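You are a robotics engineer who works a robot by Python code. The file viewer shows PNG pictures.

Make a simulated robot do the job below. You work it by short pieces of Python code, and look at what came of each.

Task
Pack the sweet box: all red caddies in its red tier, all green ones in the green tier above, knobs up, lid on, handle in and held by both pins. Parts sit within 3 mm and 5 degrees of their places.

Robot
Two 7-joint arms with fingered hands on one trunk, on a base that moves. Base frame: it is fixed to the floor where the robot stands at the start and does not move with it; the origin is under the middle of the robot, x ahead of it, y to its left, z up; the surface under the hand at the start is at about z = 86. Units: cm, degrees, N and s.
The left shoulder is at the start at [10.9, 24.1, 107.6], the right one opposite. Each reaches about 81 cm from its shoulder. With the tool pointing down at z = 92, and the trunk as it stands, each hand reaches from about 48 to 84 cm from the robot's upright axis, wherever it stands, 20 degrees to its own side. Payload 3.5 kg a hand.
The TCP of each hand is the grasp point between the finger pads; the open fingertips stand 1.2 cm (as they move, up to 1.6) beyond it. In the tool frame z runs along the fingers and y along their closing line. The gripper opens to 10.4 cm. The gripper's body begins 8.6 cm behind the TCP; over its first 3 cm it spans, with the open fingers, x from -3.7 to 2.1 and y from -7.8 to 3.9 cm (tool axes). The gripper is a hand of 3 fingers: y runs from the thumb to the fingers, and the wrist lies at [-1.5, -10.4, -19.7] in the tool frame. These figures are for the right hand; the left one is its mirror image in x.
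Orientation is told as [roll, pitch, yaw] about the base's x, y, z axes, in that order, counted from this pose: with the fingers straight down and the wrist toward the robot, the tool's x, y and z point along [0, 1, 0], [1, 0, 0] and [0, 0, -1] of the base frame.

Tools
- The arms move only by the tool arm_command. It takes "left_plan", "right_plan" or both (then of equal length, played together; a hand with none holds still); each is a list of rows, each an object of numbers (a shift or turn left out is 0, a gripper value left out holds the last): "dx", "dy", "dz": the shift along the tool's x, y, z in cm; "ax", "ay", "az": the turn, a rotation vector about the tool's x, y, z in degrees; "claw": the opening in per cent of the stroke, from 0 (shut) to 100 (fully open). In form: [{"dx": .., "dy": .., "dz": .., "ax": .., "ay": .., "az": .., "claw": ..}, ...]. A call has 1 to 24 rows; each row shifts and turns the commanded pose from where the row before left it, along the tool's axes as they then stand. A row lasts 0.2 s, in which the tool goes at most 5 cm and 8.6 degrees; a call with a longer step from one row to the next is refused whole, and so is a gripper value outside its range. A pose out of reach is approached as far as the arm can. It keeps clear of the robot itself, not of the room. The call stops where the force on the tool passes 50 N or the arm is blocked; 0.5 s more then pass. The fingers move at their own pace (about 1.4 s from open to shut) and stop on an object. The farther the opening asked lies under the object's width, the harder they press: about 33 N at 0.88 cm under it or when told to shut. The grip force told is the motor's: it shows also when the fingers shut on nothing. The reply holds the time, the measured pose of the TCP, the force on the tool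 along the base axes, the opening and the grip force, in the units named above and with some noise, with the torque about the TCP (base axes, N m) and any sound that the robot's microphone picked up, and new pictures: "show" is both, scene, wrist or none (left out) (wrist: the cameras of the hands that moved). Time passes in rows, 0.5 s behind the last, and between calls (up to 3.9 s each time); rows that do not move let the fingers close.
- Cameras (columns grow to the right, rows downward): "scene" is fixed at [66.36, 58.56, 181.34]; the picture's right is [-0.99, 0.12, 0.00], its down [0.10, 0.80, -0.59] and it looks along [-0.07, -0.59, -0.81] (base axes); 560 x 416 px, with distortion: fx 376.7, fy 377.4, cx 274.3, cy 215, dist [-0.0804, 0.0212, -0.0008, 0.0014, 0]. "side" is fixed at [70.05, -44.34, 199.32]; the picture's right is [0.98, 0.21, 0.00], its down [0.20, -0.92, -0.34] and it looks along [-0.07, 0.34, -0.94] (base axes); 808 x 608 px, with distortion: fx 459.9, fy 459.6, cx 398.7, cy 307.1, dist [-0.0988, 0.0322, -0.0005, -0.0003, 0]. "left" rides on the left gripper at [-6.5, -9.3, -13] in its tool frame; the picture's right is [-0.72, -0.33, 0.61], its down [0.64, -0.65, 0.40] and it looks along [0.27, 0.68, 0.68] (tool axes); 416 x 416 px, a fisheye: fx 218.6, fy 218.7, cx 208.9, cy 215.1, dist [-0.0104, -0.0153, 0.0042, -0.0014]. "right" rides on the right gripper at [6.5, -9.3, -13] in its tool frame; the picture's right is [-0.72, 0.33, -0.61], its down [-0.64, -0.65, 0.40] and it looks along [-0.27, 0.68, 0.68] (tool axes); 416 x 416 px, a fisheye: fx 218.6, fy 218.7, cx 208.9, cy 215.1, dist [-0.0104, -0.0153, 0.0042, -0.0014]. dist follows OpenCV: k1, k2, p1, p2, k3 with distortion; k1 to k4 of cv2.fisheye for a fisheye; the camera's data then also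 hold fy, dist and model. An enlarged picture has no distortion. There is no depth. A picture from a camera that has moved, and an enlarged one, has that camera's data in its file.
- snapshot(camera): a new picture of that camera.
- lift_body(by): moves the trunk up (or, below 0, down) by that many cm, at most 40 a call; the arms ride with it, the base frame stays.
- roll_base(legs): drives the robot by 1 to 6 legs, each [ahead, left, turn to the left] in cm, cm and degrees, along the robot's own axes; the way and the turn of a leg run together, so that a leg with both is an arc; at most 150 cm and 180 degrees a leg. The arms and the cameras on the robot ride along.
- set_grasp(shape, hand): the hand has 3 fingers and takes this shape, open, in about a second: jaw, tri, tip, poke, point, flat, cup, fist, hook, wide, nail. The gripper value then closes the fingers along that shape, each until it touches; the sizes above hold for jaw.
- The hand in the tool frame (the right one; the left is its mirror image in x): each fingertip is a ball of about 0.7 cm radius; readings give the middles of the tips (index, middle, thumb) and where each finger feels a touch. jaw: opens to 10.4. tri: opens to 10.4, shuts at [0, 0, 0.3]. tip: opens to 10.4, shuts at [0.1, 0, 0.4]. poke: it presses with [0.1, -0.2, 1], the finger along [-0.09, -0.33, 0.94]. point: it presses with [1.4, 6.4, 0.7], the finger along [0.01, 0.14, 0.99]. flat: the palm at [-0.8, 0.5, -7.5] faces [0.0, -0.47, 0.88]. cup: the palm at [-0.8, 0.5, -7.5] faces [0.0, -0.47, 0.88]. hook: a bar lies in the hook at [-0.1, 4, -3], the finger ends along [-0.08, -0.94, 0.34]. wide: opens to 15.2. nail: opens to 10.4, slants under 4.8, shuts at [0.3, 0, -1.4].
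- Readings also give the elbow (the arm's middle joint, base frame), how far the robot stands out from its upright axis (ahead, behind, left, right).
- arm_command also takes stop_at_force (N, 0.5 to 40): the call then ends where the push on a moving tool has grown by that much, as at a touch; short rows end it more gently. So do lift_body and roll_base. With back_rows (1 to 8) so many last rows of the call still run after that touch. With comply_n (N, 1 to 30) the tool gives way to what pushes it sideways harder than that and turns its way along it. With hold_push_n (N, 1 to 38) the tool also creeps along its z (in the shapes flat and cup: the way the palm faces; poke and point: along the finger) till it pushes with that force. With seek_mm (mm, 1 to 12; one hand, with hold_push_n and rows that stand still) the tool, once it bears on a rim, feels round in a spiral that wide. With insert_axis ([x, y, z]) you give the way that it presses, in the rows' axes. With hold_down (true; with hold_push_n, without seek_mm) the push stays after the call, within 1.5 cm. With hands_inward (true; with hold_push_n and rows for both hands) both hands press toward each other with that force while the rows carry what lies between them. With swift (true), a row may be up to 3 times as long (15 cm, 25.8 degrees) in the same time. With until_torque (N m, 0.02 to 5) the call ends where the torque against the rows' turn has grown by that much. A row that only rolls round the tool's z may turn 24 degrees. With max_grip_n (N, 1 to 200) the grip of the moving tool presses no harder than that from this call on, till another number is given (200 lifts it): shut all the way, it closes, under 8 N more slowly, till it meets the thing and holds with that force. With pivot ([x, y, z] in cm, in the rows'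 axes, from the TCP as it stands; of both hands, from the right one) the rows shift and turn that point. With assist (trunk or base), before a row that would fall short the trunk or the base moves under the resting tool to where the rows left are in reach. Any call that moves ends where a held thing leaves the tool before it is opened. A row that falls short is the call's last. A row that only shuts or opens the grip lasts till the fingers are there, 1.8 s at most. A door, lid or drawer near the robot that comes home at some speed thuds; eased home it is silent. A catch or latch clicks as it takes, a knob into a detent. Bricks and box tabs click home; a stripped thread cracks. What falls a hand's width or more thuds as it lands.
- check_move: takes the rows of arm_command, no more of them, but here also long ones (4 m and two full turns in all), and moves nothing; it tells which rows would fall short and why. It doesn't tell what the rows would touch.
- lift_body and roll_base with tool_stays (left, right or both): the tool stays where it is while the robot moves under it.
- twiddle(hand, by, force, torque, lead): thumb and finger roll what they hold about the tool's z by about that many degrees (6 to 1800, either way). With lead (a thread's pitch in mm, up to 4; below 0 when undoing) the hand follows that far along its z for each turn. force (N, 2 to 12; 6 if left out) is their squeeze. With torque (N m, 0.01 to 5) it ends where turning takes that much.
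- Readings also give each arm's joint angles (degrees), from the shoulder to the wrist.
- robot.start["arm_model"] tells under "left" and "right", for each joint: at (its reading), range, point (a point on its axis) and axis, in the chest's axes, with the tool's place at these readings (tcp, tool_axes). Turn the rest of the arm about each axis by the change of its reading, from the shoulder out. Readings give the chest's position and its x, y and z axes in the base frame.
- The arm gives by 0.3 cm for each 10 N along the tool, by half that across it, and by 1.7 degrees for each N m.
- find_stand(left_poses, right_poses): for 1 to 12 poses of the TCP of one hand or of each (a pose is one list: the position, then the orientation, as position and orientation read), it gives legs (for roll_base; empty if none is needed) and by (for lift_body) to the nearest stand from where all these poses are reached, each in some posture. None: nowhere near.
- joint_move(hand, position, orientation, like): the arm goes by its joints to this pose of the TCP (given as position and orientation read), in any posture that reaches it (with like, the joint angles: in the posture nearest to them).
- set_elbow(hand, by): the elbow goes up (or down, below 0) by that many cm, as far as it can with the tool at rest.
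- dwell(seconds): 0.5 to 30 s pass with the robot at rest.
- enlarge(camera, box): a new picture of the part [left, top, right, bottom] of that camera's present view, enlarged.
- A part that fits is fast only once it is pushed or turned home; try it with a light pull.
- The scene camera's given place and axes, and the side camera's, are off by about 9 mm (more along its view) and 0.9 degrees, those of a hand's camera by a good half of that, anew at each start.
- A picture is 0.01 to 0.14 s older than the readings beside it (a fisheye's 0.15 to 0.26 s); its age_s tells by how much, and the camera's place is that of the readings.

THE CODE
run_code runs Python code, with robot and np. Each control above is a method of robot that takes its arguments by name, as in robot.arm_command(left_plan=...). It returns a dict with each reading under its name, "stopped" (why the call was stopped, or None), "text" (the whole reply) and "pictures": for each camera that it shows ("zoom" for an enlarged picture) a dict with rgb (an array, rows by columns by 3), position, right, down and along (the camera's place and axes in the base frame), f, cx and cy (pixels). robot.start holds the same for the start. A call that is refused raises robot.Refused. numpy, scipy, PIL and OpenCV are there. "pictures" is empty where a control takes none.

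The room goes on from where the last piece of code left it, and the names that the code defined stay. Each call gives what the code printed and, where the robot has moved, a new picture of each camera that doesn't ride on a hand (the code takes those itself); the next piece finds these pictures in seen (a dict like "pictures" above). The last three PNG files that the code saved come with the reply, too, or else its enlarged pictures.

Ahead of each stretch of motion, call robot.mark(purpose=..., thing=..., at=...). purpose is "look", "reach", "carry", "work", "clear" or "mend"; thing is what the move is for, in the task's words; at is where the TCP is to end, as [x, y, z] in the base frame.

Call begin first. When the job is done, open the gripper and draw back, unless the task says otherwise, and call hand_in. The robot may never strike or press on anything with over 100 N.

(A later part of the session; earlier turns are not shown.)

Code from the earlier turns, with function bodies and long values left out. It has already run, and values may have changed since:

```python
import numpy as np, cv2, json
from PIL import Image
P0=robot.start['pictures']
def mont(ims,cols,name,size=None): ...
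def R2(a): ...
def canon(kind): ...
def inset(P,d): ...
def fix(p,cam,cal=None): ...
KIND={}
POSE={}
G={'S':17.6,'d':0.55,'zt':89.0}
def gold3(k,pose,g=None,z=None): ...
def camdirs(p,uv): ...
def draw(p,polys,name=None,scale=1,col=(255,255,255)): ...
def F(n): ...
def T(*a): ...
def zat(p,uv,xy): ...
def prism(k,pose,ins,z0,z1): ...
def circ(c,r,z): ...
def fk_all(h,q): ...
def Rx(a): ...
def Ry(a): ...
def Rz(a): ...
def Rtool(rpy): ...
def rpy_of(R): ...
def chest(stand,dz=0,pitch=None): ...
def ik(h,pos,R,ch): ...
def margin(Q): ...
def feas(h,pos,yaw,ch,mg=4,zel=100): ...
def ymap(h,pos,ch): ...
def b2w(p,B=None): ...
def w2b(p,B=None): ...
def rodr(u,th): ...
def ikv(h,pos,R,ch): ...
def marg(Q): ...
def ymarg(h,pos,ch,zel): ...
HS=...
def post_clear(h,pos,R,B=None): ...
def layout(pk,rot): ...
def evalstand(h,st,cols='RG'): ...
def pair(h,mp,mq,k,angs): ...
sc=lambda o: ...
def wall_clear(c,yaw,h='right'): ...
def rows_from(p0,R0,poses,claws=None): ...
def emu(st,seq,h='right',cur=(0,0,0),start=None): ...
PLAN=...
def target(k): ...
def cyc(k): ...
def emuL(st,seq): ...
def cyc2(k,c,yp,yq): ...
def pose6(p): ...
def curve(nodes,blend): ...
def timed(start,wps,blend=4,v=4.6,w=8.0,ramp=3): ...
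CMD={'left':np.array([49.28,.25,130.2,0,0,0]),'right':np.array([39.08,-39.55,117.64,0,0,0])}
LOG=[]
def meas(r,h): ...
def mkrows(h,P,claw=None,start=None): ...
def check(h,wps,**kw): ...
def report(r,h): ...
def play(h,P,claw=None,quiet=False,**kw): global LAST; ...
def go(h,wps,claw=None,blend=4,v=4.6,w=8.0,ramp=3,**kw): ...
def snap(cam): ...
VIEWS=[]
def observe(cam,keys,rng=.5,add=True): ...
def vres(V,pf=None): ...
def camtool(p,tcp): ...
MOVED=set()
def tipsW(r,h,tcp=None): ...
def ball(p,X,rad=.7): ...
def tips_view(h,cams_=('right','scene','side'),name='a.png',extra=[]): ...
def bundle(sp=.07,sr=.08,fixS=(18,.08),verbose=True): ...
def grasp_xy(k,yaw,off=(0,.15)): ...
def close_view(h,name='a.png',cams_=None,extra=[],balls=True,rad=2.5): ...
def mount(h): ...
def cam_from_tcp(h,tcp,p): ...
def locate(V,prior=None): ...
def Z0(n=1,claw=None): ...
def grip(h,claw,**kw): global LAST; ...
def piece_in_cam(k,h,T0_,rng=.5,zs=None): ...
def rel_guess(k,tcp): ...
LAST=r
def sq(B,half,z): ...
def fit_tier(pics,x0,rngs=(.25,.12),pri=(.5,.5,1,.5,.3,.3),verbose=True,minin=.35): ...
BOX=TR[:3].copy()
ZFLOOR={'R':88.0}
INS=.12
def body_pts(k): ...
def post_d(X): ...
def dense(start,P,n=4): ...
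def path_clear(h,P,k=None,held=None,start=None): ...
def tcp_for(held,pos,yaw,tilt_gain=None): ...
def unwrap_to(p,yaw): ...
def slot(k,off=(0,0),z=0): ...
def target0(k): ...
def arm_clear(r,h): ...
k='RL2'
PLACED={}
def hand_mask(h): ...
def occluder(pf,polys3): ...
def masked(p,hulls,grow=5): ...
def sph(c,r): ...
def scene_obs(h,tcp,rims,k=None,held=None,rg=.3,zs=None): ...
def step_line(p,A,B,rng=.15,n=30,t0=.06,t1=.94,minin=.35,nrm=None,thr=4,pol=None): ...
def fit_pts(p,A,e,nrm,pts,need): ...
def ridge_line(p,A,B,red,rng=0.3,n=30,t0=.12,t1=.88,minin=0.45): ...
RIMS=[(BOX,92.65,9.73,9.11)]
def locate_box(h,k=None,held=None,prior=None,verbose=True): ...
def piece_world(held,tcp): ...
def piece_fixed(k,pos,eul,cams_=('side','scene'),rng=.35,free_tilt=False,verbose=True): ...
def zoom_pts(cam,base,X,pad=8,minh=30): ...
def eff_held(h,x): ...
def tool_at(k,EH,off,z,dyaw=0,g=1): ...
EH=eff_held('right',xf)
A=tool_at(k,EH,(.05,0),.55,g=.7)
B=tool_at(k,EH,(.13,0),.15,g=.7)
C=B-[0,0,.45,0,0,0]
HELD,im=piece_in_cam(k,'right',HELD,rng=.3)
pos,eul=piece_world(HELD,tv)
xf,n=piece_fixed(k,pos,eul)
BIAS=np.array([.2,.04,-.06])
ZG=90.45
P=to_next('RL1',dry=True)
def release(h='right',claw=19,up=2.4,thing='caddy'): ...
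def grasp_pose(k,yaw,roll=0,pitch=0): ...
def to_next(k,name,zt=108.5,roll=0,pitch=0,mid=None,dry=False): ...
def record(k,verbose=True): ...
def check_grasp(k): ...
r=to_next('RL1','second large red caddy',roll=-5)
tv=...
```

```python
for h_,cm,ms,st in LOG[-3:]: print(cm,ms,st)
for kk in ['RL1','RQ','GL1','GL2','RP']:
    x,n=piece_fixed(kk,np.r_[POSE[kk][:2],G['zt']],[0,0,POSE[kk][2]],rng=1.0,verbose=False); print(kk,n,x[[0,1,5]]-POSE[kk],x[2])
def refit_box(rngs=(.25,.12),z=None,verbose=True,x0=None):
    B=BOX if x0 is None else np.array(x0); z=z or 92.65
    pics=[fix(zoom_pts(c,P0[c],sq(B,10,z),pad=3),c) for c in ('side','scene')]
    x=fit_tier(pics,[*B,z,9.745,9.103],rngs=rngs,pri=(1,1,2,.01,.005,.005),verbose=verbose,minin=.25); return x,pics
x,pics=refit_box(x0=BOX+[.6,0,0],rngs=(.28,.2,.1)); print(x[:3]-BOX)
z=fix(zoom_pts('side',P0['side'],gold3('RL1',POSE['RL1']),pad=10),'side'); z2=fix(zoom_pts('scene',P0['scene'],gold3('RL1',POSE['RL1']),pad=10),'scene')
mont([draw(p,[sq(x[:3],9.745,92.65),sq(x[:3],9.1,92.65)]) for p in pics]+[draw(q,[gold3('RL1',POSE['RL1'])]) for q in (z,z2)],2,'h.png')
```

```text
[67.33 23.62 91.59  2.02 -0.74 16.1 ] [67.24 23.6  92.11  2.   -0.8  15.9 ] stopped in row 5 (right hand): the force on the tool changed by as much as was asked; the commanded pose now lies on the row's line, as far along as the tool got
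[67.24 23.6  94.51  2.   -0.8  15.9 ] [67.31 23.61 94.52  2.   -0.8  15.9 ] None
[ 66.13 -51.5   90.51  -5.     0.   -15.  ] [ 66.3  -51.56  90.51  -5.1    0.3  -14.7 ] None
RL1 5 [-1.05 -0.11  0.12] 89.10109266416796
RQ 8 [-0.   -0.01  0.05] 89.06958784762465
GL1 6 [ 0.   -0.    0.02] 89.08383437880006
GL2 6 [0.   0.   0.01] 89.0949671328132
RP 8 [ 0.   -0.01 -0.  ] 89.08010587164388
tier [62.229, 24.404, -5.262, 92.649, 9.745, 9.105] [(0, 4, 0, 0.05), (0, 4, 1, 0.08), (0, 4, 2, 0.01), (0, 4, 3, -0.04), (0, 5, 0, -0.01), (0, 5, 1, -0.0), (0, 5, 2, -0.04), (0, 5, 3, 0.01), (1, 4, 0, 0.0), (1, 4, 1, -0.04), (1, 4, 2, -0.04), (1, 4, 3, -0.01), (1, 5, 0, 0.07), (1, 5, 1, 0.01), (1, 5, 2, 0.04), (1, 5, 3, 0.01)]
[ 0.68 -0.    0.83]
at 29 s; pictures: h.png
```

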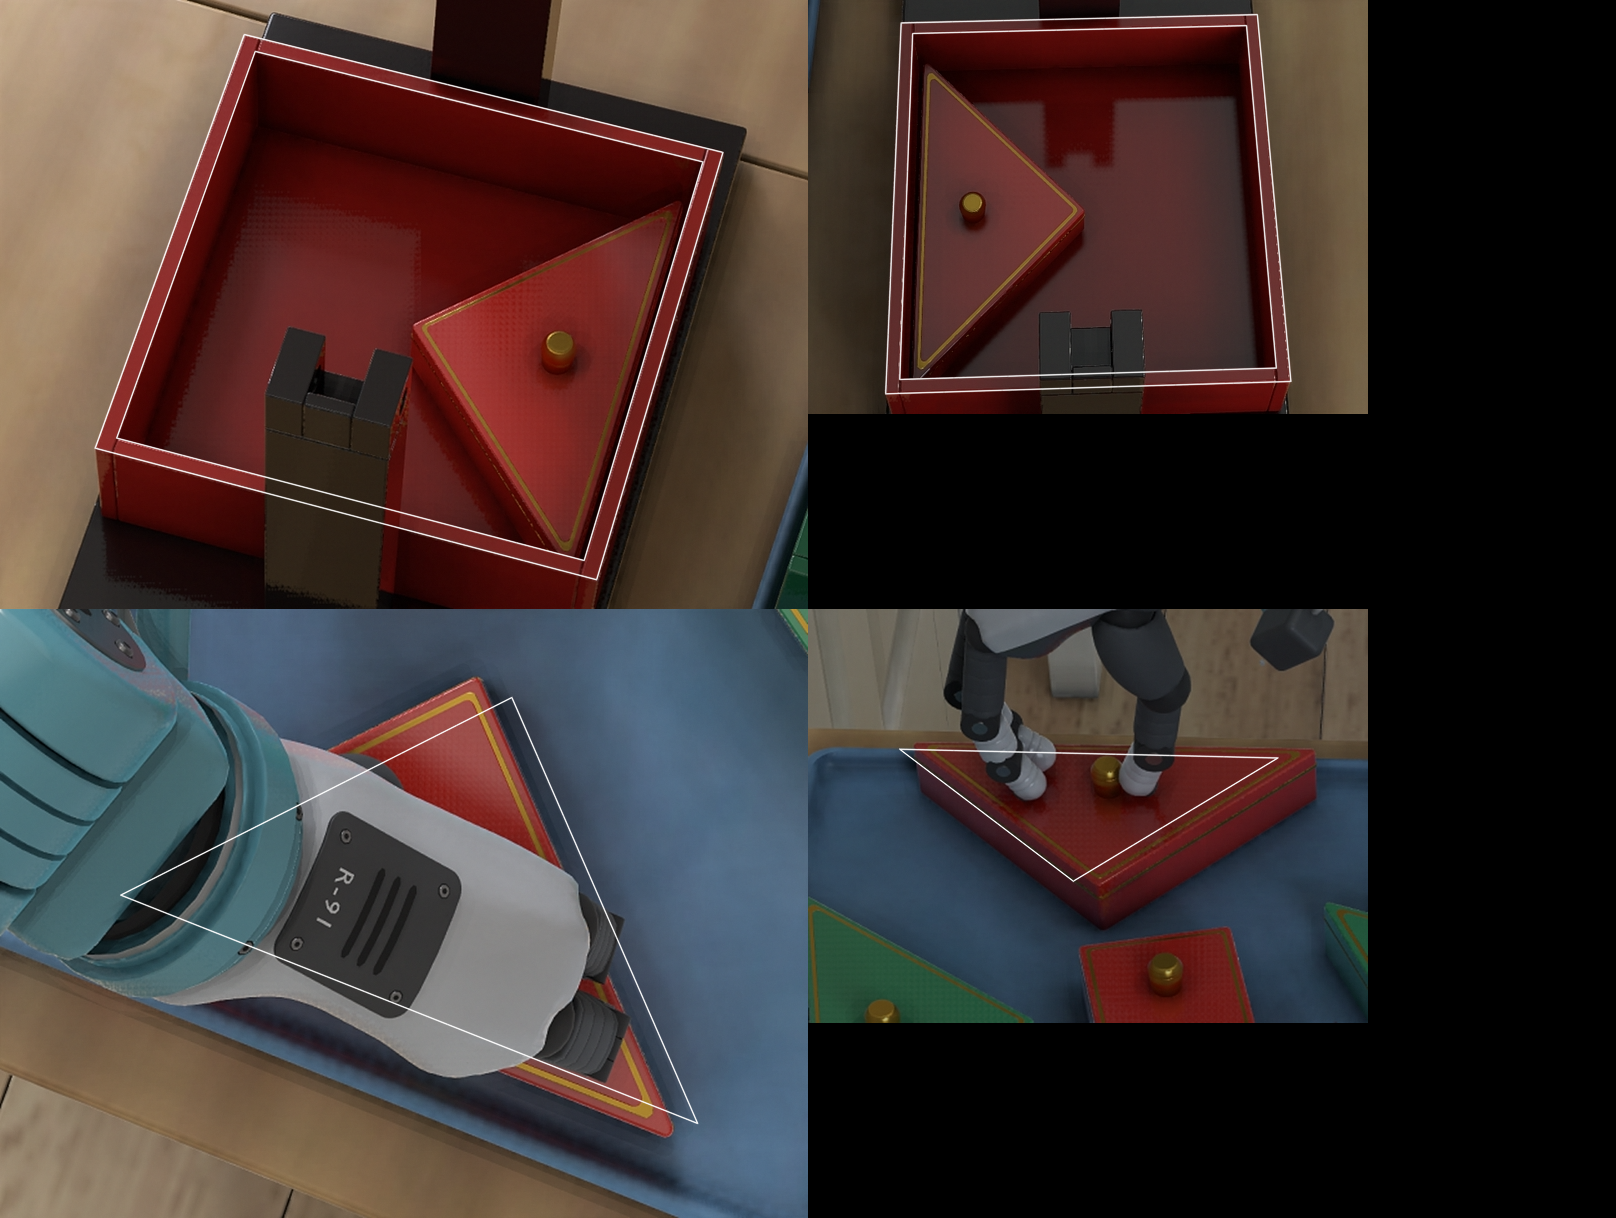

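```python
BOX[:]=x[:3]
xx,n=piece_fixed('RL1',np.r_[POSE['RL1'][:2]+[-1.05,-.11],G['zt']],[0,0,POSE['RL1'][2]]); POSE['RL1']=xx[[0,1,5]]; MOVED.add('RL1')
VIEWS[-1]['obs']=[o for o in VIEWS[-1]['obs'] if o[0]!='RL1']
V=observe('right',['RL1','RQ','GL1','GS2'],rng=.4,add=False); tv,e=locate(V,CMD['right']+np.r_[BIAS,0,0,0]); print(tv-CMD['right'],e,rel_guess('RL1',tv)[0])
del PLACED['RL2']; record('RL2')
Rt=Rtool(tv[3:]); T2W=lambda X:np.array(X,float)@Rt.T+tv[:3]
z=fix(zoom_pts('scene',P0['scene'],T2W([[0,6,1],[0,-8,1],[0,6,-13],[0,-9,-14]]),pad=2),'scene')
grid=[T2W([[1.5,y,2],[1.5,y,-14]]) for y in range(-8,7,2)]+[T2W([[1.5,-8,zz],[1.5,6,zz]]) for zz in range(-14,3,2)]
draw(z,grid,'h.png',scale=2.6,col=(255,255,0))
zs_=fix(zoom_pts('side',P0['side'],T2W([[0,6,-5],[0,-14,-20],[8,-9,-13],[-6,-5,-13]]),pad=2),'side')
grid=[T2W([[x_,-8,-12],[x_,6,-12]]) for x_ in range(-6,5,2)]+[T2W([[-6,y,-12],[4,y,-12]]) for y in range(-8,7,2)]
draw(zs_,grid,'a.png',scale=1.4,col=(255,255,0)); pass
```

```text
fixed cams RL1 box [ 10.08 -75.43  89.11] eul [-0.02  0.02 -2.6 ] [('si', 1, -0.02), ('si', 2, 0.0), ('sc', 0, 0.02), ('sc', 1, 0.02), ('sc', 2, 0.0)]
[ 0.3  -0.02  0.04 -0.13  0.51  0.36] 1.0867888466282771 [-0.25 -1.    1.5 ]
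  placed RL2 off [-0.25  0.15] z 90.5 dyaw -0.25 edges 6
at 29 s; pictures: h.png, a.png
```

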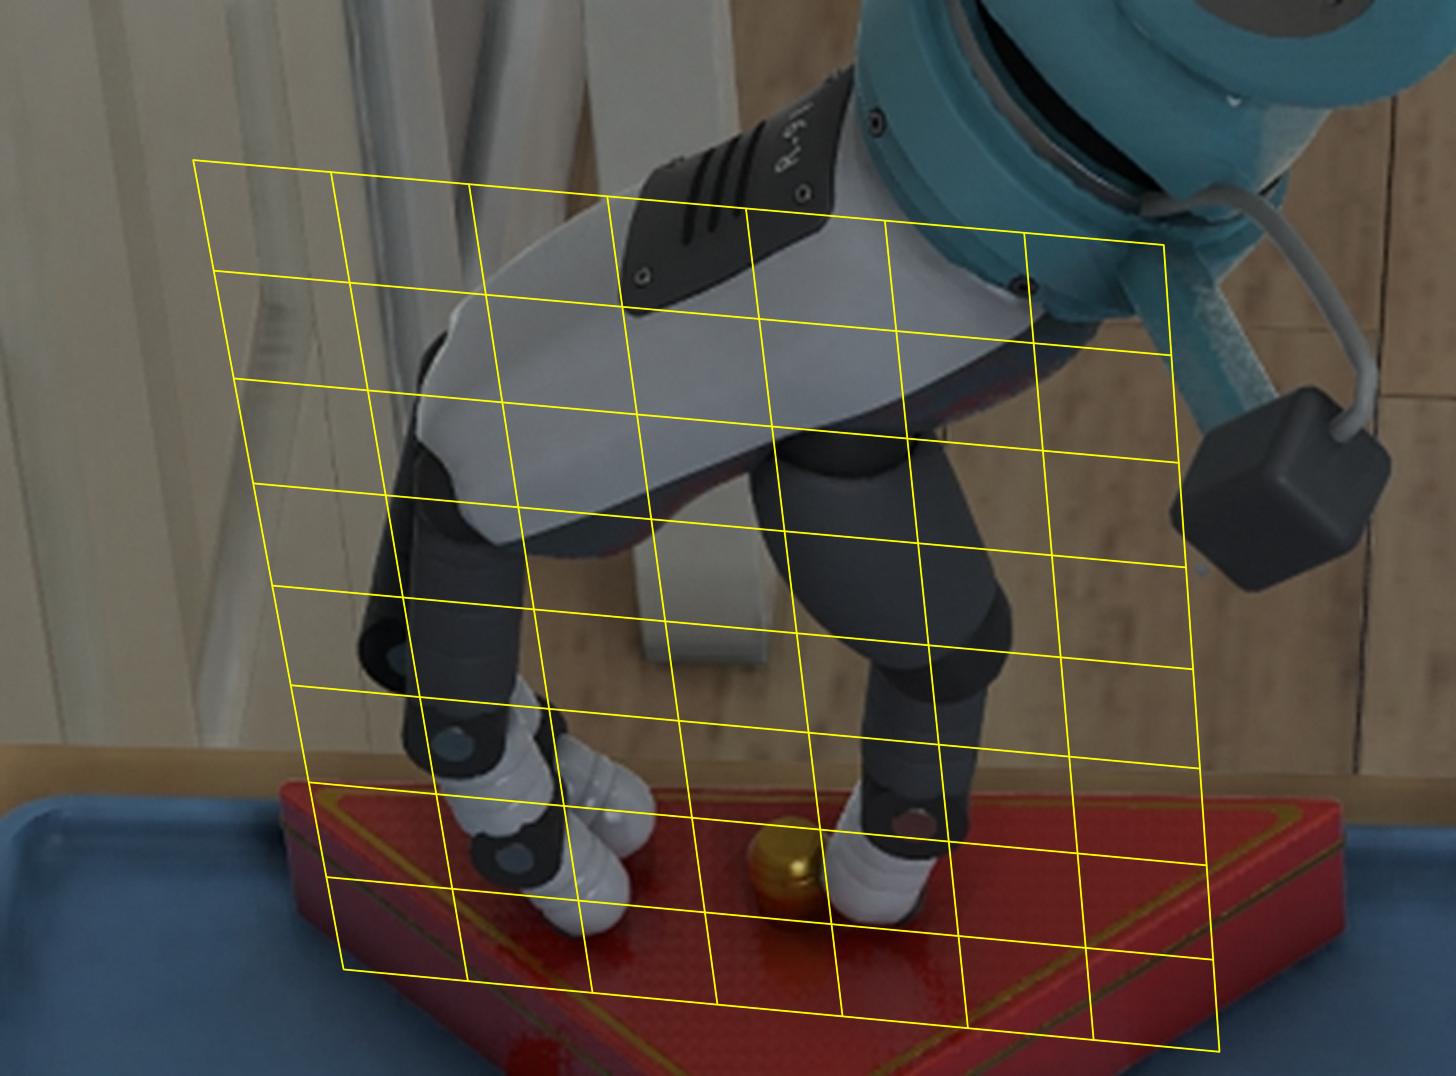

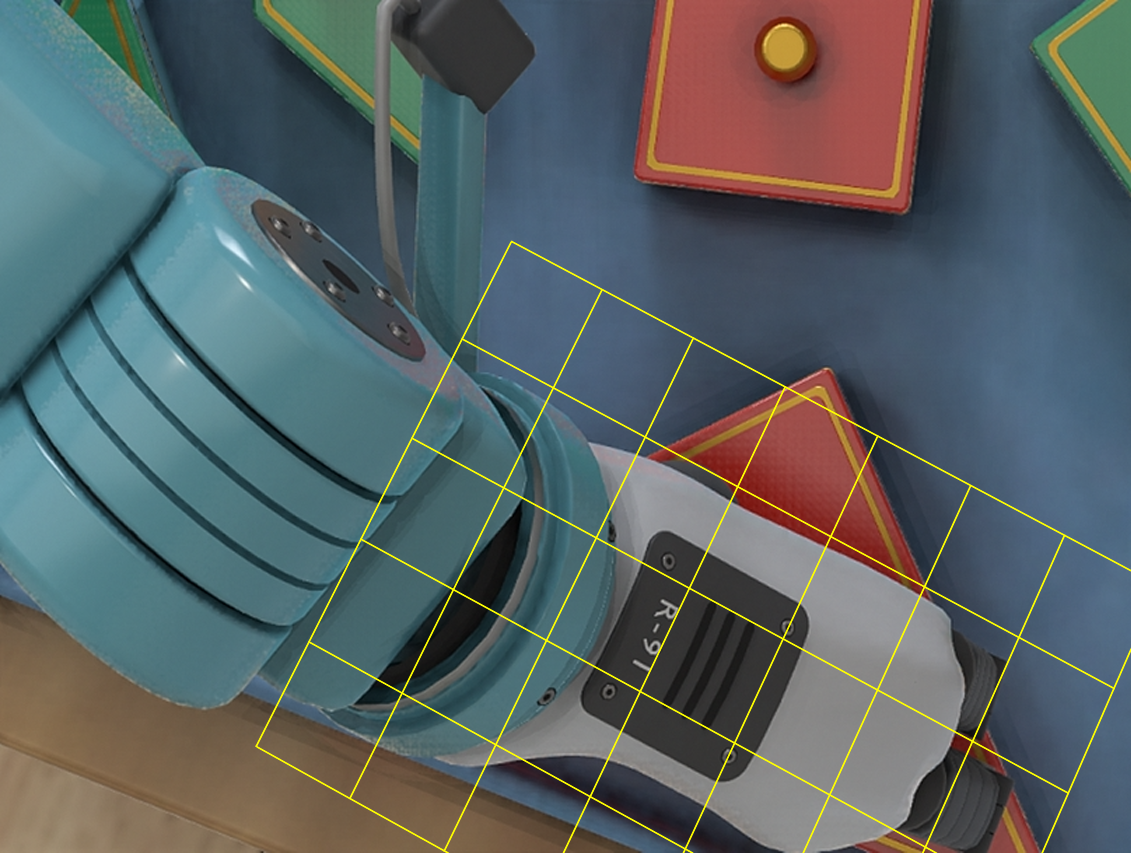

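```python
k='RL1'; BIAS=np.array([.27,0,-.03]); g=grasp_pose(k,-15,-5); g[2]=90.43; c=CMD['right'].copy(); print(g-c)
robot.mark(purpose='reach',thing='second large red caddy',at=[float(v) for v in g[:3]])
P=[c+(g-c)*.35,c+(g-c)*.8,g,g,g,g,g,g,g]; r=play('right',P,claw=[26,26,26,0,0,0,0,0,0],max_grip_n=10); print(r['right_fingertips'])
HELD,im=piece_in_cam(k,'right',rel_guess(k,g+np.r_[BIAS,0,0,0])); Image.fromarray(im).save('h.png')
def carry_path(k,HELD,off=(0,0),z=5.6,mid=None,top=111.5):
    pos,yaw,yq=slot(k,off,z); H=unwrap_to(tcp_for(HELD,pos,yaw),yq); H[:3]-=BIAS; c=CMD['right']
    mid=[max((c[0]+H[0])/2+2,60),H[1]-22,top,*(c[3:]*.35+H[3:]*.65)] if mid is None else mid
    wps=[[c[0],c[1],98,*c[3:]],mid,[H[0],H[1],top+1,*H[3:]],H]
    P=timed(c,wps,blend=[3,10,5],ramp=2.5,v=4.85,w=8.3); ck=robot.check_move(right_plan=mkrows('right',P[-24:] if len(P)<=24 else P[np.linspace(0,len(P)-1,24).round().astype(int)]))['text'].split('\n')[0]
    print('hover',H,'rows',len(P),'clear',path_clear('right',P,k,HELD),ck); return P
P=carry_path(k,HELD,off=(-.1,1.5))
```

```text
[-1.13 -0.07 -0.08  0.    0.    0.  ]
right t 32.1 stop None | pos [65.35, -51.49, 90.45] [-5.0, 0.1, -14.8] err [0.35 0.08 0.02 0.   0.1  0.2 ] 
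   F [0.5, -1.5, 1.2] T [0.04, -0.06, 0.01] open 0.43 grip 10.4 elbow [32.21, -33.35, 106.93] q [93.5, 75.8, -65.5, 44.0, 82.7, -60.9, -16.0]
    {'left_mean force': [0.06, 0.22, 0.09], 'right_mean force': [0.23, -0.33, 1.98], 'right_touch': [[0.95, 0.69, 0.69], [-0.35, 0.52, 0.32], [0.07, -0.76, 0.24]], "right joints allow a turn about the tool's z of": [90.0, -10.0]}
[[0.86, 0.9, 0.38], [-0.86, 0.65, 0.28], [-0.06, -1.17, 0.31]]
  in-hand RL1 edges [0, 1, 2] t [0.18 0.03 1.37] change [ 0.1  -0.07  0.06 -0.15 -0.22  1.05] sd [0.01 0.03 0.02 0.18 0.39 0.13] rms 0.16
hover [ 61.41  19.85  97.58  -4.47   0.23 -11.37] rows 22 clear (np.float64(2.78), np.float64(2.04)) every row is in reach
at 32 s; pictures: scene, side, h.png
```

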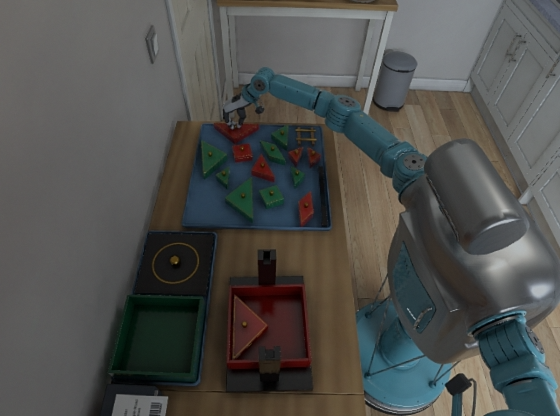

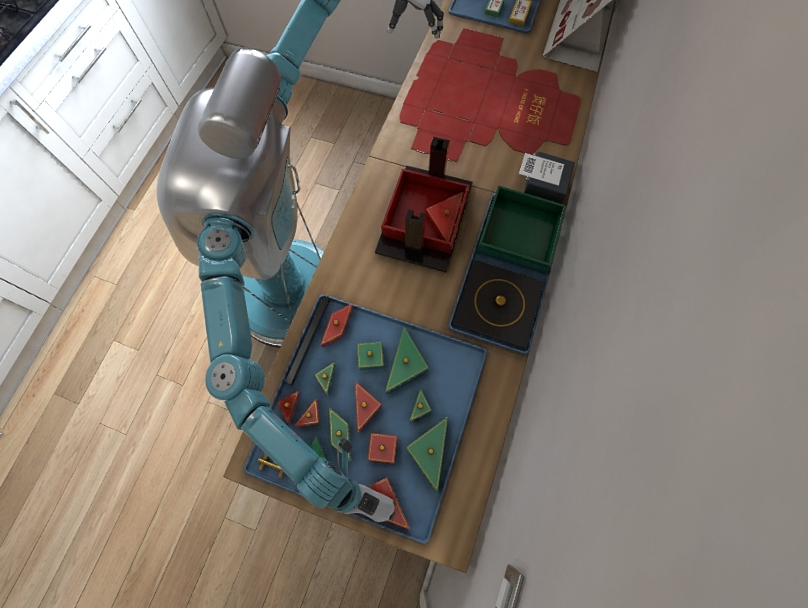

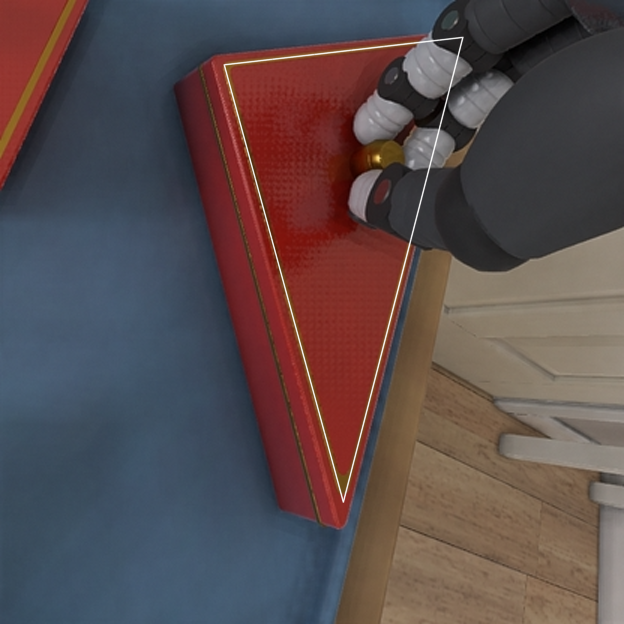

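```python
def timed(start,wps,blend=4,v=4.6,w=8.0,ramp=3):
    r0,r1=(ramp,ramp) if np.ndim(ramp)==0 else ramp
    C=curve([pose6(start)]+[pose6(p) for p in wps],blend); d=np.diff(C,axis=0)
    ds=np.maximum(np.linalg.norm(d[:,:3],axis=1)/v,np.linalg.norm(d[:,3:],axis=1)/w)+1e-9; s=np.r_[0,np.cumsum(ds)]
    n=1
    while True:
        i=np.arange(n); sp=np.minimum(1,np.minimum((i+1)/(r0+.5),(n-i)/(r1+.5)))
        if sp.sum()>=s[-1]: break
        n+=1
    sk=np.cumsum(sp)/sp.sum()*s[-1]
    return np.array([np.interp(sk,s,C[:,j]) for j in range(6)]).T
def timed24(start,wps,blend,r0=2.5,r1=7,v=4.85,w=8.3):
    for rr in np.arange(r1,1.9,-.5):
        P=timed(start,wps,blend,v,w,(r0,rr))
        if len(P)<=24: break
    return P
def cm(h,P): return robot.check_move(**{h+'_plan':mkrows(h,P if len(P)<=24 else P[np.linspace(0,len(P)-1,24).round().astype(int)])})['text'].split('\n')[0]
def carry_path(k,HELD,off=(0,0),z=5.6,mid=None,top=111.5):
    pos,yaw,yq=slot(k,off,z); H=unwrap_to(tcp_for(HELD,pos,yaw),yq); H[:3]-=BIAS; c=CMD['right']
    mid=[max((c[0]+H[0])/2+2,60),H[1]-22,top,*(c[3:]*.35+H[3:]*.65)] if mid is None else mid
    wps=[[c[0],c[1],98,*c[3:]],mid,[H[0],H[1],top+1,*H[3:]],H]
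    P=timed24(c,wps,[3,10,5]); ck=cm('right',P); pc=path_clear('right',P,k,HELD)
    print('hover',H,'rows',len(P),'clear',pc,ck); return P,('every row' in ck and min(pc)>.8 and len(P)<=24)
def measure(k,h='right',rng=.5,img='h.png'):
    global HELD
    HELD,im=piece_in_cam(k,h,HELD,rng=rng)
    if rng>.4: HELD,im=piece_in_cam(k,h,HELD,rng=.25)
    tv=locate_box(h,k,HELD,prior=(meas(LAST,h)+CMD[h])/2+np.r_[BIAS*.8,0,0,0],verbose=False); pos,eul=piece_world(HELD,tv); sp,sy,_=slot(k)
    xf,n=piece_fixed(k,pos,eul,verbose=False); xh=np.r_[pos,eul]
    f=lambda x:'off %s z %.2f tilt %s dyaw %.2f'%(w2b(x[:3])[0,:2]-w2b(sp)[0,:2],x[2]-sp[2],x[3:5],(x[5]-sy+180)%360-180)
    print('  tcp-cmd',tv-CMD[h],'\n  hand :',f(xh),'\n  fixed:',f(xf),'edges',n); Image.fromarray(im).save(img)
    return (xh+xf)/2 if n>=3 else xh
P,ok=carry_path(k,HELD,off=(-.1,1.5))
if ok:
    robot.mark(purpose='carry',thing='second large red caddy',at=[float(v) for v in P[-1,:3]-[0,1.5,5.6]])
    r=play('right',P); print(r['right_fingertips']); X=measure(k)
```

```text
hover [ 61.41  19.85  97.58  -4.47   0.23 -11.37] rows 24 clear (np.float64(2.78), np.float64(2.25)) every row is in reach
right t 37.4 stop None | pos [61.55, 20.05, 97.58] [-4.4, 0.4, -11.3] err [0.14 0.2  0.   0.07 0.17 0.07] 
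   F [0.9, -0.1, -0.9] T [-0.01, -0.02, 0.02] open 0.5 grip 10.3 elbow [47.97, -5.64, 119.02] q [127.1, 10.3, -98.1, 96.4, 76.6, -94.3, 98.6]
    {'right_touch': [[0.6, 0.71, 0.47], [-0.4, 0.4, 0.25], [0.2, -0.48, 0.19]], "right joints allow a turn about the tool's z of": [80.0, -160.0]}
[[0.94, 1.03, 0.37], [-0.86, 0.65, 0.28], [-0.1, -0.97, 0.18]]
  in-hand RL1 edges [0, 1, 2] t [0.17 0.09 1.31] change [-0.01  0.06 -0.06  4.05 -2.49 -2.02] sd [0.01 0.03 0.02 0.2  0.44 0.15] rms 0.94
  in-hand RL1 edges [0, 1, 2] t [0.17 0.1  1.32] change [ 0.01  0.    0.01  0.08  0.   -0.01] sd [0.01 0.03 0.02 0.3  0.64 0.19] rms 0.03
  tcp-cmd [ 0.35  0.21 -0.15  0.05  0.18  0.06] 
  hand : off [0.02 1.71] z 5.53 tilt [-1.57  4.67] dyaw 1.70 
  fixed: off [0.12 1.68] z 5.48 tilt [-1.57  4.68] dyaw 1.73 edges 6
at 37 s; pictures: scene, side, h.png
```

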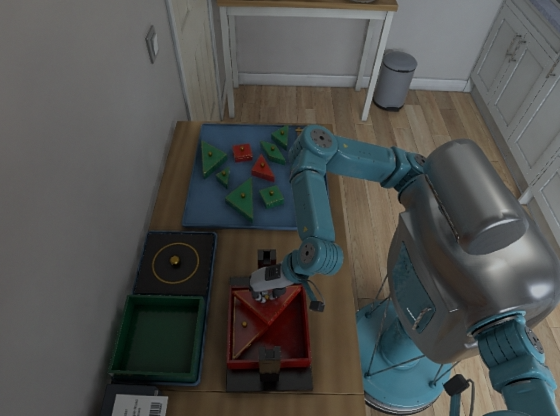

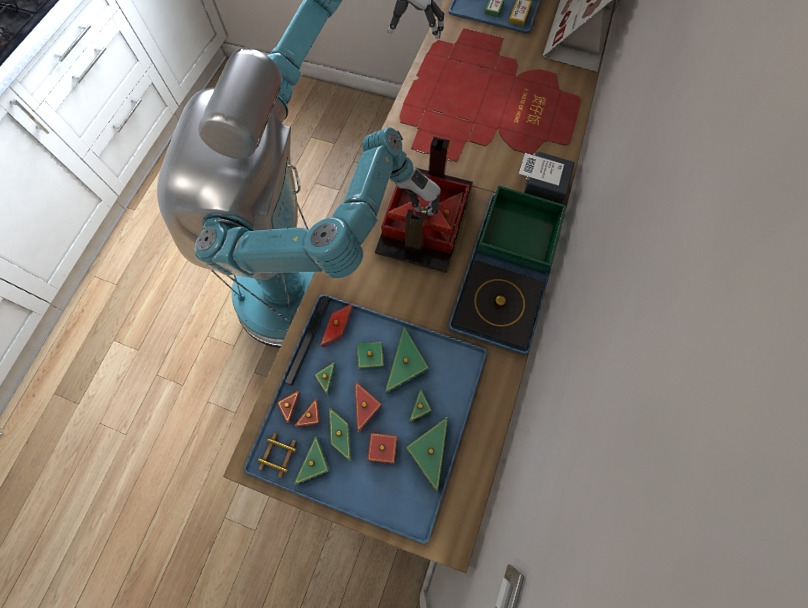

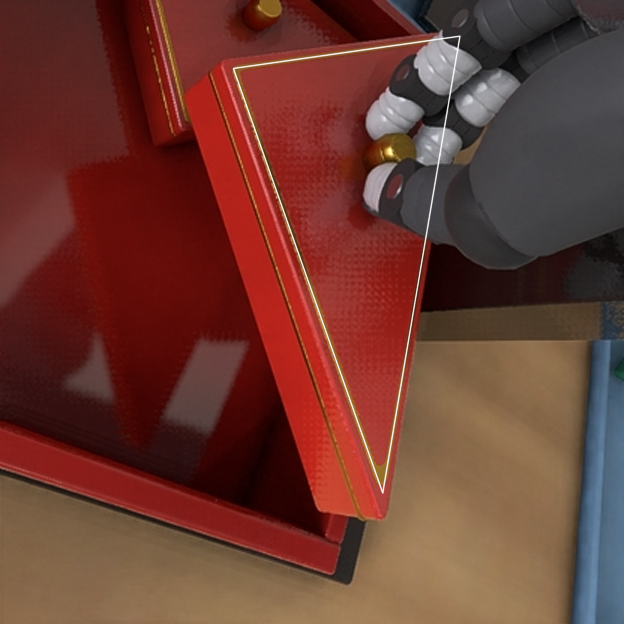

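```python
def poly_b(k,xy,yaw): return inset(canon(KIND[k])*G['S'],INS)@R2(yaw).T+xy
def sepd(A,B):
    best=-9
    for P_,Q_ in ((A,B),(B,A)):
        for i in range(len(P_)):
            e=P_[(i+1)%len(P_)]-P_[i]; n=np.array([e[1],-e[0]])/np.linalg.norm(e); best=max(best,((Q_-P_[i])@n).min())
    return best
def gaps(k,off,dyaw=0):
    c,a,_,_=target0(k); A=poly_b(k,c*G['S']/18+off,a+dyaw); out={'wall':9.11-abs(A).max()}
    for kk,(ps,z) in PLACED.items():
        if kk[0]==k[0] and kk!=k: out[kk]=sepd(A,poly_b(kk,w2b(np.r_[ps[:2],0])[0,:2],ps[2]-BOX[2]))
    return out
def entry(k,rad=.5):
    best=None
    for dx in np.arange(-rad,rad+.01,.025):
        for dy in np.arange(-rad,rad+.01,.025):
            m=min(gaps(k,(dx,dy)).values()); s_=min(m,.45)-.05*np.hypot(dx,dy)
            if best is None or s_>best[0]: best=(s_,m,np.array([dx,dy]))
    return best[2],round(best[1],2)
def rgaps(k,off): return {a:round(float(b),2) for a,b in gaps(k,off).items() if b<1}
e,m=entry(k); print(e,m,rgaps(k,e),rgaps(k,(0,-.1)))
EH=eff_held('right',X)
A=tool_at(k,EH,(0,.7),5.3); B=tool_at(k,EH,(e[0],e[1]+.15),2.95); Fp=tool_at(k,EH,(0,-.1),0); print(A,B,Fp)
P=timed(CMD['right'],[A,B],blend=.6,v=1.2,w=3,ramp=1.5); print(len(P),path_clear('right',P,k,EH),path_clear('right',np.array([Fp]),k,EH,start=B))
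r=play('right',P,stop_at_force=3); X=measure(k,rng=.3)
```

```text
[-0.15  0.03] 0.22 {'wall': 0.22, 'RL2': 0.22} {'wall': 0.1, 'RL2': 0.2}
[ 61.11  18.85  97.32  -2.28  -4.19 -13.22] [ 60.91  18.34  94.97  -2.28  -4.19 -13.22] [ 61.04  18.05  92.02  -2.28  -4.19 -13.22]
5 (np.float64(0.72), np.float64(1.34)) (np.float64(0.44), np.float64(1.07))
right t 39.2 stop None | pos [60.96, 18.47, 94.93] [-2.6, -3.8, -13.0] err [ 0.05  0.13 -0.04 -0.32  0.39  0.22] 
   F [0.7, 1.0, -0.8] T [0.0, 0.0, 0.0] open 0.33 grip 10.5 elbow [48.07, -7.26, 117.86] q [125.3, 13.1, -100.9, 105.1, 70.2, -94.2, 107.6]
    {'right_touch': [[0.7, 0.68, 0.44], [-0.39, 0.44, 0.36], [0.27, -0.57, 0.33]], "right joints allow a turn about the tool's z of": [110.0, -190.0]}
  in-hand RL1 edges [0, 1, 2] t [0.2  0.08 1.34] change [ 0.03 -0.02  0.03 -0.14  0.01 -1.76] sd [0.01 0.03 0.02 0.22 0.46 0.13] rms 0.11
  tcp-cmd [ 0.42  0.2   0.04 -0.18  0.22  0.43] 
  hand : off [-0.17  0.22] z 3.10 tilt [-0.34  0.02] dyaw 2.09 
  fixed: off [-0.22  0.13] z 2.96 tilt [-0.34  0.03] dyaw 1.92 edges 6
at 39 s; pictures: scene, side, h.png
```

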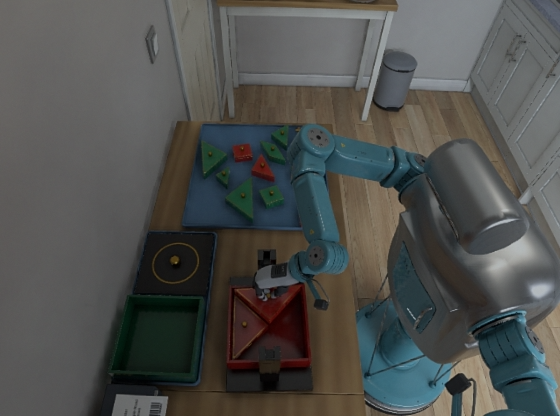

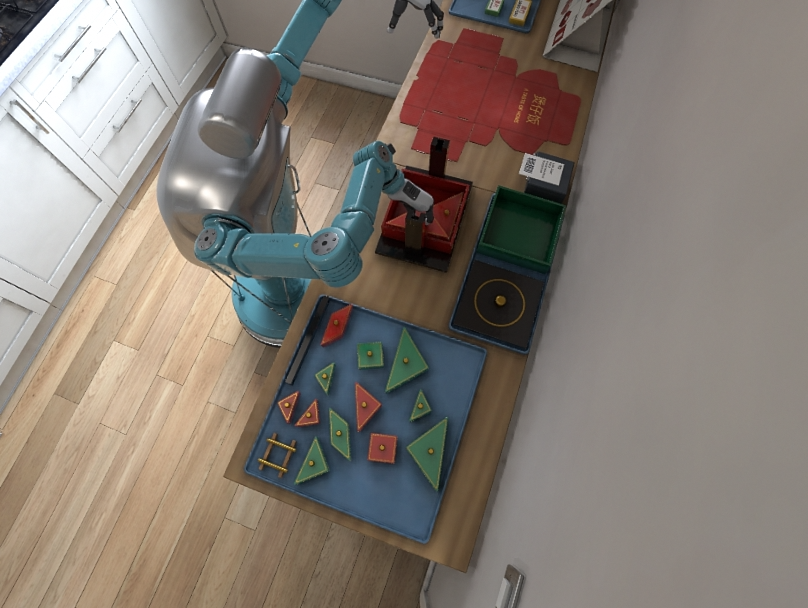

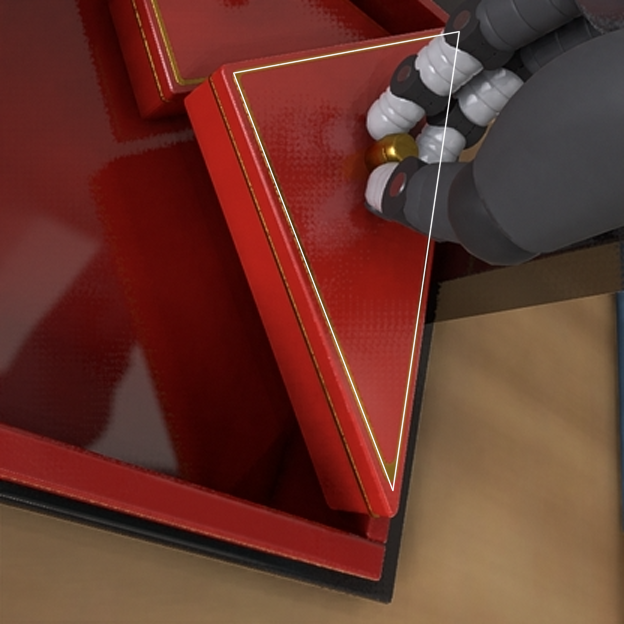

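```python
def set_down(k,X,e,fin,dyaw=0,z0=None,force=2.5,zslide=.45,h='right',n=None):
    EH=eff_held(h,X); z0=X[2]-slot(k)[0][2] if z0 is None else z0
    A=tool_at(k,EH,e,z0-.1,dyaw,g=.8); B=tool_at(k,EH,e,zslide+.25,dyaw,g=.8); C=tool_at(k,EH,fin,zslide-.25,0,g=.8); u=np.array([0,0,1.,0,0,0])
    P=[A] if z0>zslide+.5 else []
    if z0>zslide+.5: P+=list(np.linspace(A,B,int(np.ceil((A[2]-B[2])/.48))+1)[1:])
    s0=P[-1] if P else CMD[h]
    P+=list(np.linspace(s0,C,max(1,int(np.ceil(np.linalg.norm(C[:3]-s0[:3])/.4)))+1)[1:]); zc=zslide-.25
    P+=[C-u*(zc*.6),C-u*(zc+.02),C-u*(zc+.12)]
    P=np.array(P); print('rows',len(P),'clear',path_clear(h,P,k,EH))
    return play(h,P,stop_at_force=force)
r=set_down(k,X,(-.2,-.02),(-.05,-.08),dyaw=-.3); print(r['right_fingertips']); X=measure(k,rng=.3)
```

```text
rows 11 clear (np.float64(0.28), np.float64(1.09))
right t 41.8 stop None | pos [61.21, 18.12, 91.96] [-1.5, -3.3, -15.2] err [0.17 0.05 0.13 0.05 0.02 0.05] 
   F [0.2, -0.1, 1.3] T [0.0, 0.03, 0.0] open 0.4 grip 10.3 elbow [48.65, -7.35, 116.83] q [124.0, 13.2, -103.6, 106.1, 68.9, -92.6, 112.2]
    {'right_touch': [[0.74, 0.67, 0.41], [-0.3, 0.41, 0.23], [0.19, -0.48, 0.2]], "right joints allow a turn about the tool's z of": [110.0, -200.0]}
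[[0.97, 0.88, 0.46], [-0.86, 0.59, 0.35], [-0.02, -1.1, 0.18]]
  in-hand RL1 edges [1, 2] t [0.22 0.06 1.35] change [ 0.01 -0.02  0.   -0.26  0.13 -0.51] sd [0.03 0.1  0.15 0.75 1.29 0.36] rms 0.07
  tcp-cmd [0.36 0.11 0.01 0.03 0.23 0.05] 
  hand : off [-0.09 -0.11] z -0.08 tilt [0.78 0.47] dyaw 0.27 
  fixed: off [-0.05 -0.14] z -0.10 tilt [0.78 0.45] dyaw 0.13 edges 4
at 42 s; pictures: scene, side, h.png
```

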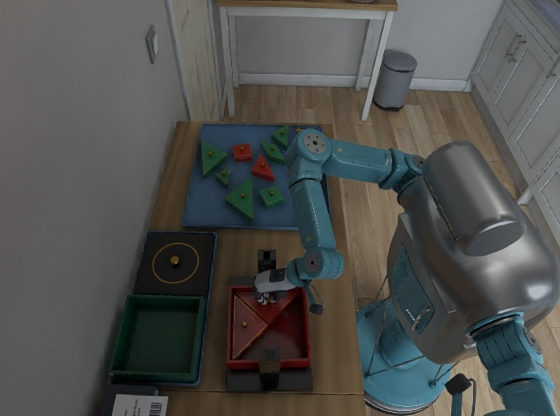

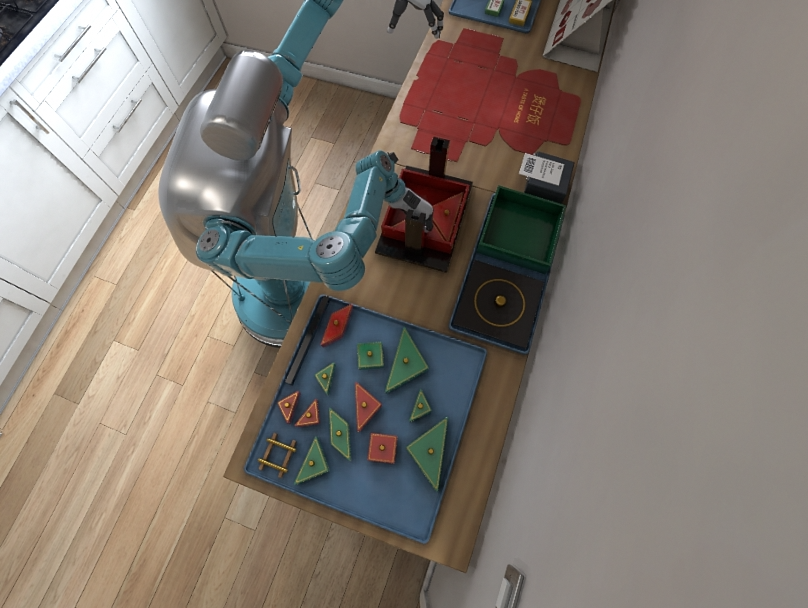

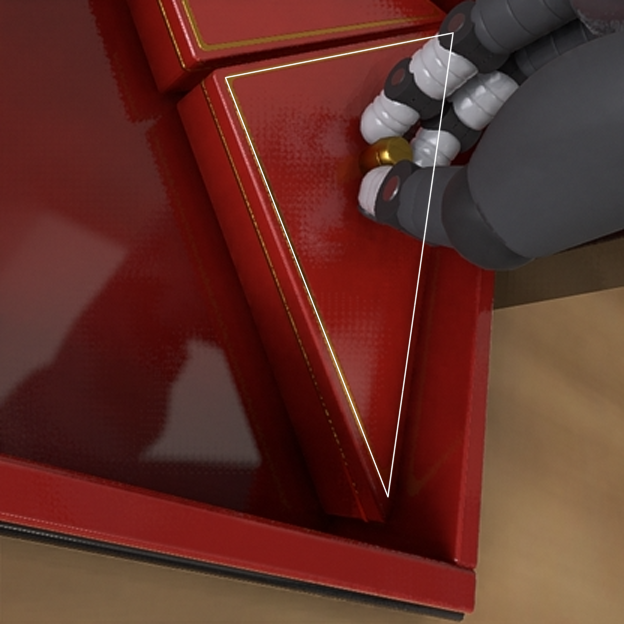

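```python
ZFLOOR['R']=88.0
def to_next(k,name,zt=108.5,roll=0,pitch=0,mid=None,dry=False,above=1.9):
    c=CMD['right']; g=grasp_pose(k,PLAN[k][2],roll,pitch); m=(c+g)/2; g[2]+=above
    mid=[[max(m[0]+2,60),c[1]-18,zt+1.5,0,0,c[5]*.6+g[5]*.4]] if mid is None else mid
    wps=[[c[0],c[1],zt+1.5,*c[3:]]]+mid+[[g[0],g[1],98.5,*g[3:]],g]
    P=timed24(c,wps,[4]+[10]*len(mid)+[3.5],r1=4)
    cl=[None if i<3 else 24 for i in range(len(P))]
    ck=cm('right',P); pc=path_clear('right',P)[0]
    print('rows',len(P),'clear',pc,ck)
    if dry or 'every row' not in ck or pc<-.1 or len(P)>24: print('NOT MOVED'); return None
    robot.mark(purpose='reach',thing=name,at=[float(g[0]),float(g[1]),float(g[2]-above)])
    return play('right',P,claw=cl)
def dry_cycle(k,yp,off=(0,0),mid=None,roll=0):
    PLAN[k]=PLAN[k][:2]+(yp,); c=CMD['right']; g=grasp_pose(k,yp,roll); pos,yaw,yq=slot(k,off); H=np.r_[pos+[0,0,1.35],roll,0,yq]; up=lambda p,z:np.r_[p[:2],z,p[3:]]
    m1=np.r_[max((c[0]+g[0])/2+2,60),c[1]-18,110,0,0,c[5]*.6+g[5]*.4]; m2=np.r_[max((g[0]+H[0])/2+2,60),H[1]-22,111.5,g[3:]*.35+H[3:]*.65]
    S=[up(c,110),m1,(m1+up(g,98.5))/2,up(g,98.5),g,up(g,98),(up(g,98)+m2)/2,m2,up(H,112),H]
    print(k,yp,'->',round(yq),'post',round(post_clear('right',H[:3],Rtool(H[3:])),2),'wall',round(wall_clear(w2b(pos)[0,:2],yq),2),cm('right',np.array(S)).replace('; with assist the robot looks for a place from which the rows are in reach',''))
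FS=np.array([[0,-1.65,.3],[0,-1.9,-.75],[.9,2.45,-.75],[-1.05,2.5,-.75],[.9,1.4,.4],[-.9,1.4,.4]])-[.1,.1,0]; FR=np.array([.8,.85,.7,.7,.65,.65])
def wall_clear(c,yaw,h='right'):
    C=w2b(FS@Rtool([0,0,yaw]).T+b2w(np.r_[c,0])[0]); return (9.11-abs(C[:,:2]).max(1)-FR).min()
HS[10:14]=[((.9,3.1,-6.5),1.0),((-1.8,3.4,-6.5),1.0),((.9,3.2,-3),.9),((-1.5,3.8,-3),.9)]; HC=np.array([np.array(c,float) for c,r in HS]); HR=np.array([r for c,r in HS])
release(claw=15,thing='second large red caddy')
for yp in (-45,-35,-25,-15,-5): dry_cycle('RS1',yp,(-1.9,-1.9))
```

```text
RS1 -45 -> 43 post 1.35 wall 0.49 every row is in reach
RS1 -35 -> 53 post 0.84 wall 0.36 every row is in reach
RS1 -25 -> 63 post 0.43 wall 0.3 every row is in reach
RS1 -15 -> 73 post 0.25 wall 0.32 every row is in reach
RS1 -5 -> 83 post 0.33 wall 0.41 every row is in reach
at 44 s; pictures: scene, side
```

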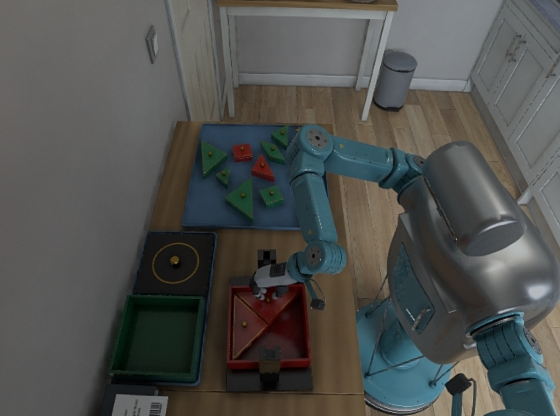

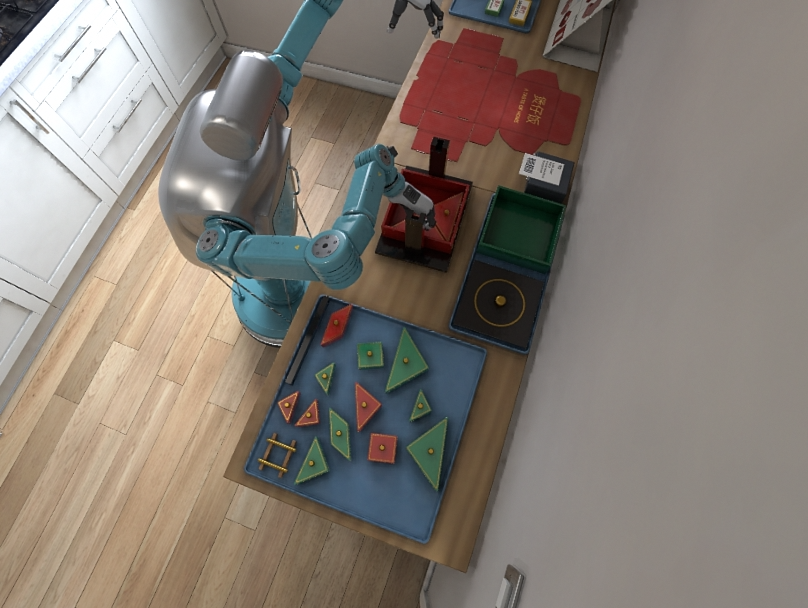

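```python
def to_next(k,name,zt=108.5,roll=0,pitch=0,mid=None,dry=False,above=1.9,away=2.0):
    c=CMD['right']; g=grasp_pose(k,PLAN[k][2],roll,pitch); m=(c+g)/2; g[2]+=above
    d=BOX[:2]-c[:2]; d=d/max(np.linalg.norm(d),away)*away
    mid=[[max(m[0]+2,60),BOX[1]-22,zt+1.5,0,0,c[5]*.6+g[5]*.4]] if mid is None else mid
    wps=[[c[0]+d[0],c[1]+d[1],zt+2.5,*c[3:]]]+mid+[[g[0],g[1],98.5,*g[3:]],g]
    P=timed24(c,wps,[3.5]+[10]*len(mid)+[3.5],r1=4)
    cl=[None if i<3 else 24 for i in range(len(P))]
    ck=cm('right',P); pc=path_clear('right',P)[0]
    print('rows',len(P),'clear',pc,ck)
    if dry or 'every row' not in ck or pc<-.1 or len(P)>24: print('NOT MOVED'); return None
    robot.mark(purpose='reach',thing=name,at=[float(g[0]),float(g[1]),float(g[2]-above)])
    return play('right',P,claw=cl)
def check_grasp(k):
    V=observe('right',[kk for kk in POSE if kk not in MOVED],rng=.45); V['cmd']=CMD['right'].copy(); tv,e=locate(V,(V['tcp']+CMD['right'])/2)
    print('  visual tcp - cmd',tv-CMD['right'],'rms',round(e,2),'n',len(V['obs']),'knob in tool',rel_guess(k,tv)[0]); return tv
def status():
    x,_=refit_box(verbose=False,z=RIMS[0][1]); print('box moved',x[:3]-BOX); BOX[:]=x[:3]
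    for kk in PLACED: 
        if kk[0]==CUR: record(kk)
CUR='R'; PLAN['RS1']=(270,'Sa',-45); PLACED['RL1']=(np.r_[X[:2],X[5]],90.5)
r=to_next('RS1','small red caddy')
if r: status(); tv=check_grasp('RS1'); close_view('right',name='h.png',balls=False,rad=5)
```

```text
rows 20 clear 0.28 right hand would fall short: row 14 (row 14: joint 1, 6 at its end (1 is at the shoulder); short by 2.4 cm and 1.0 degrees; another posture of the arm reaches the last pose; with assist the robot looks for a place from which the rows are in reach)
NOT MOVED
at 44 s; pictures: scene, side
```

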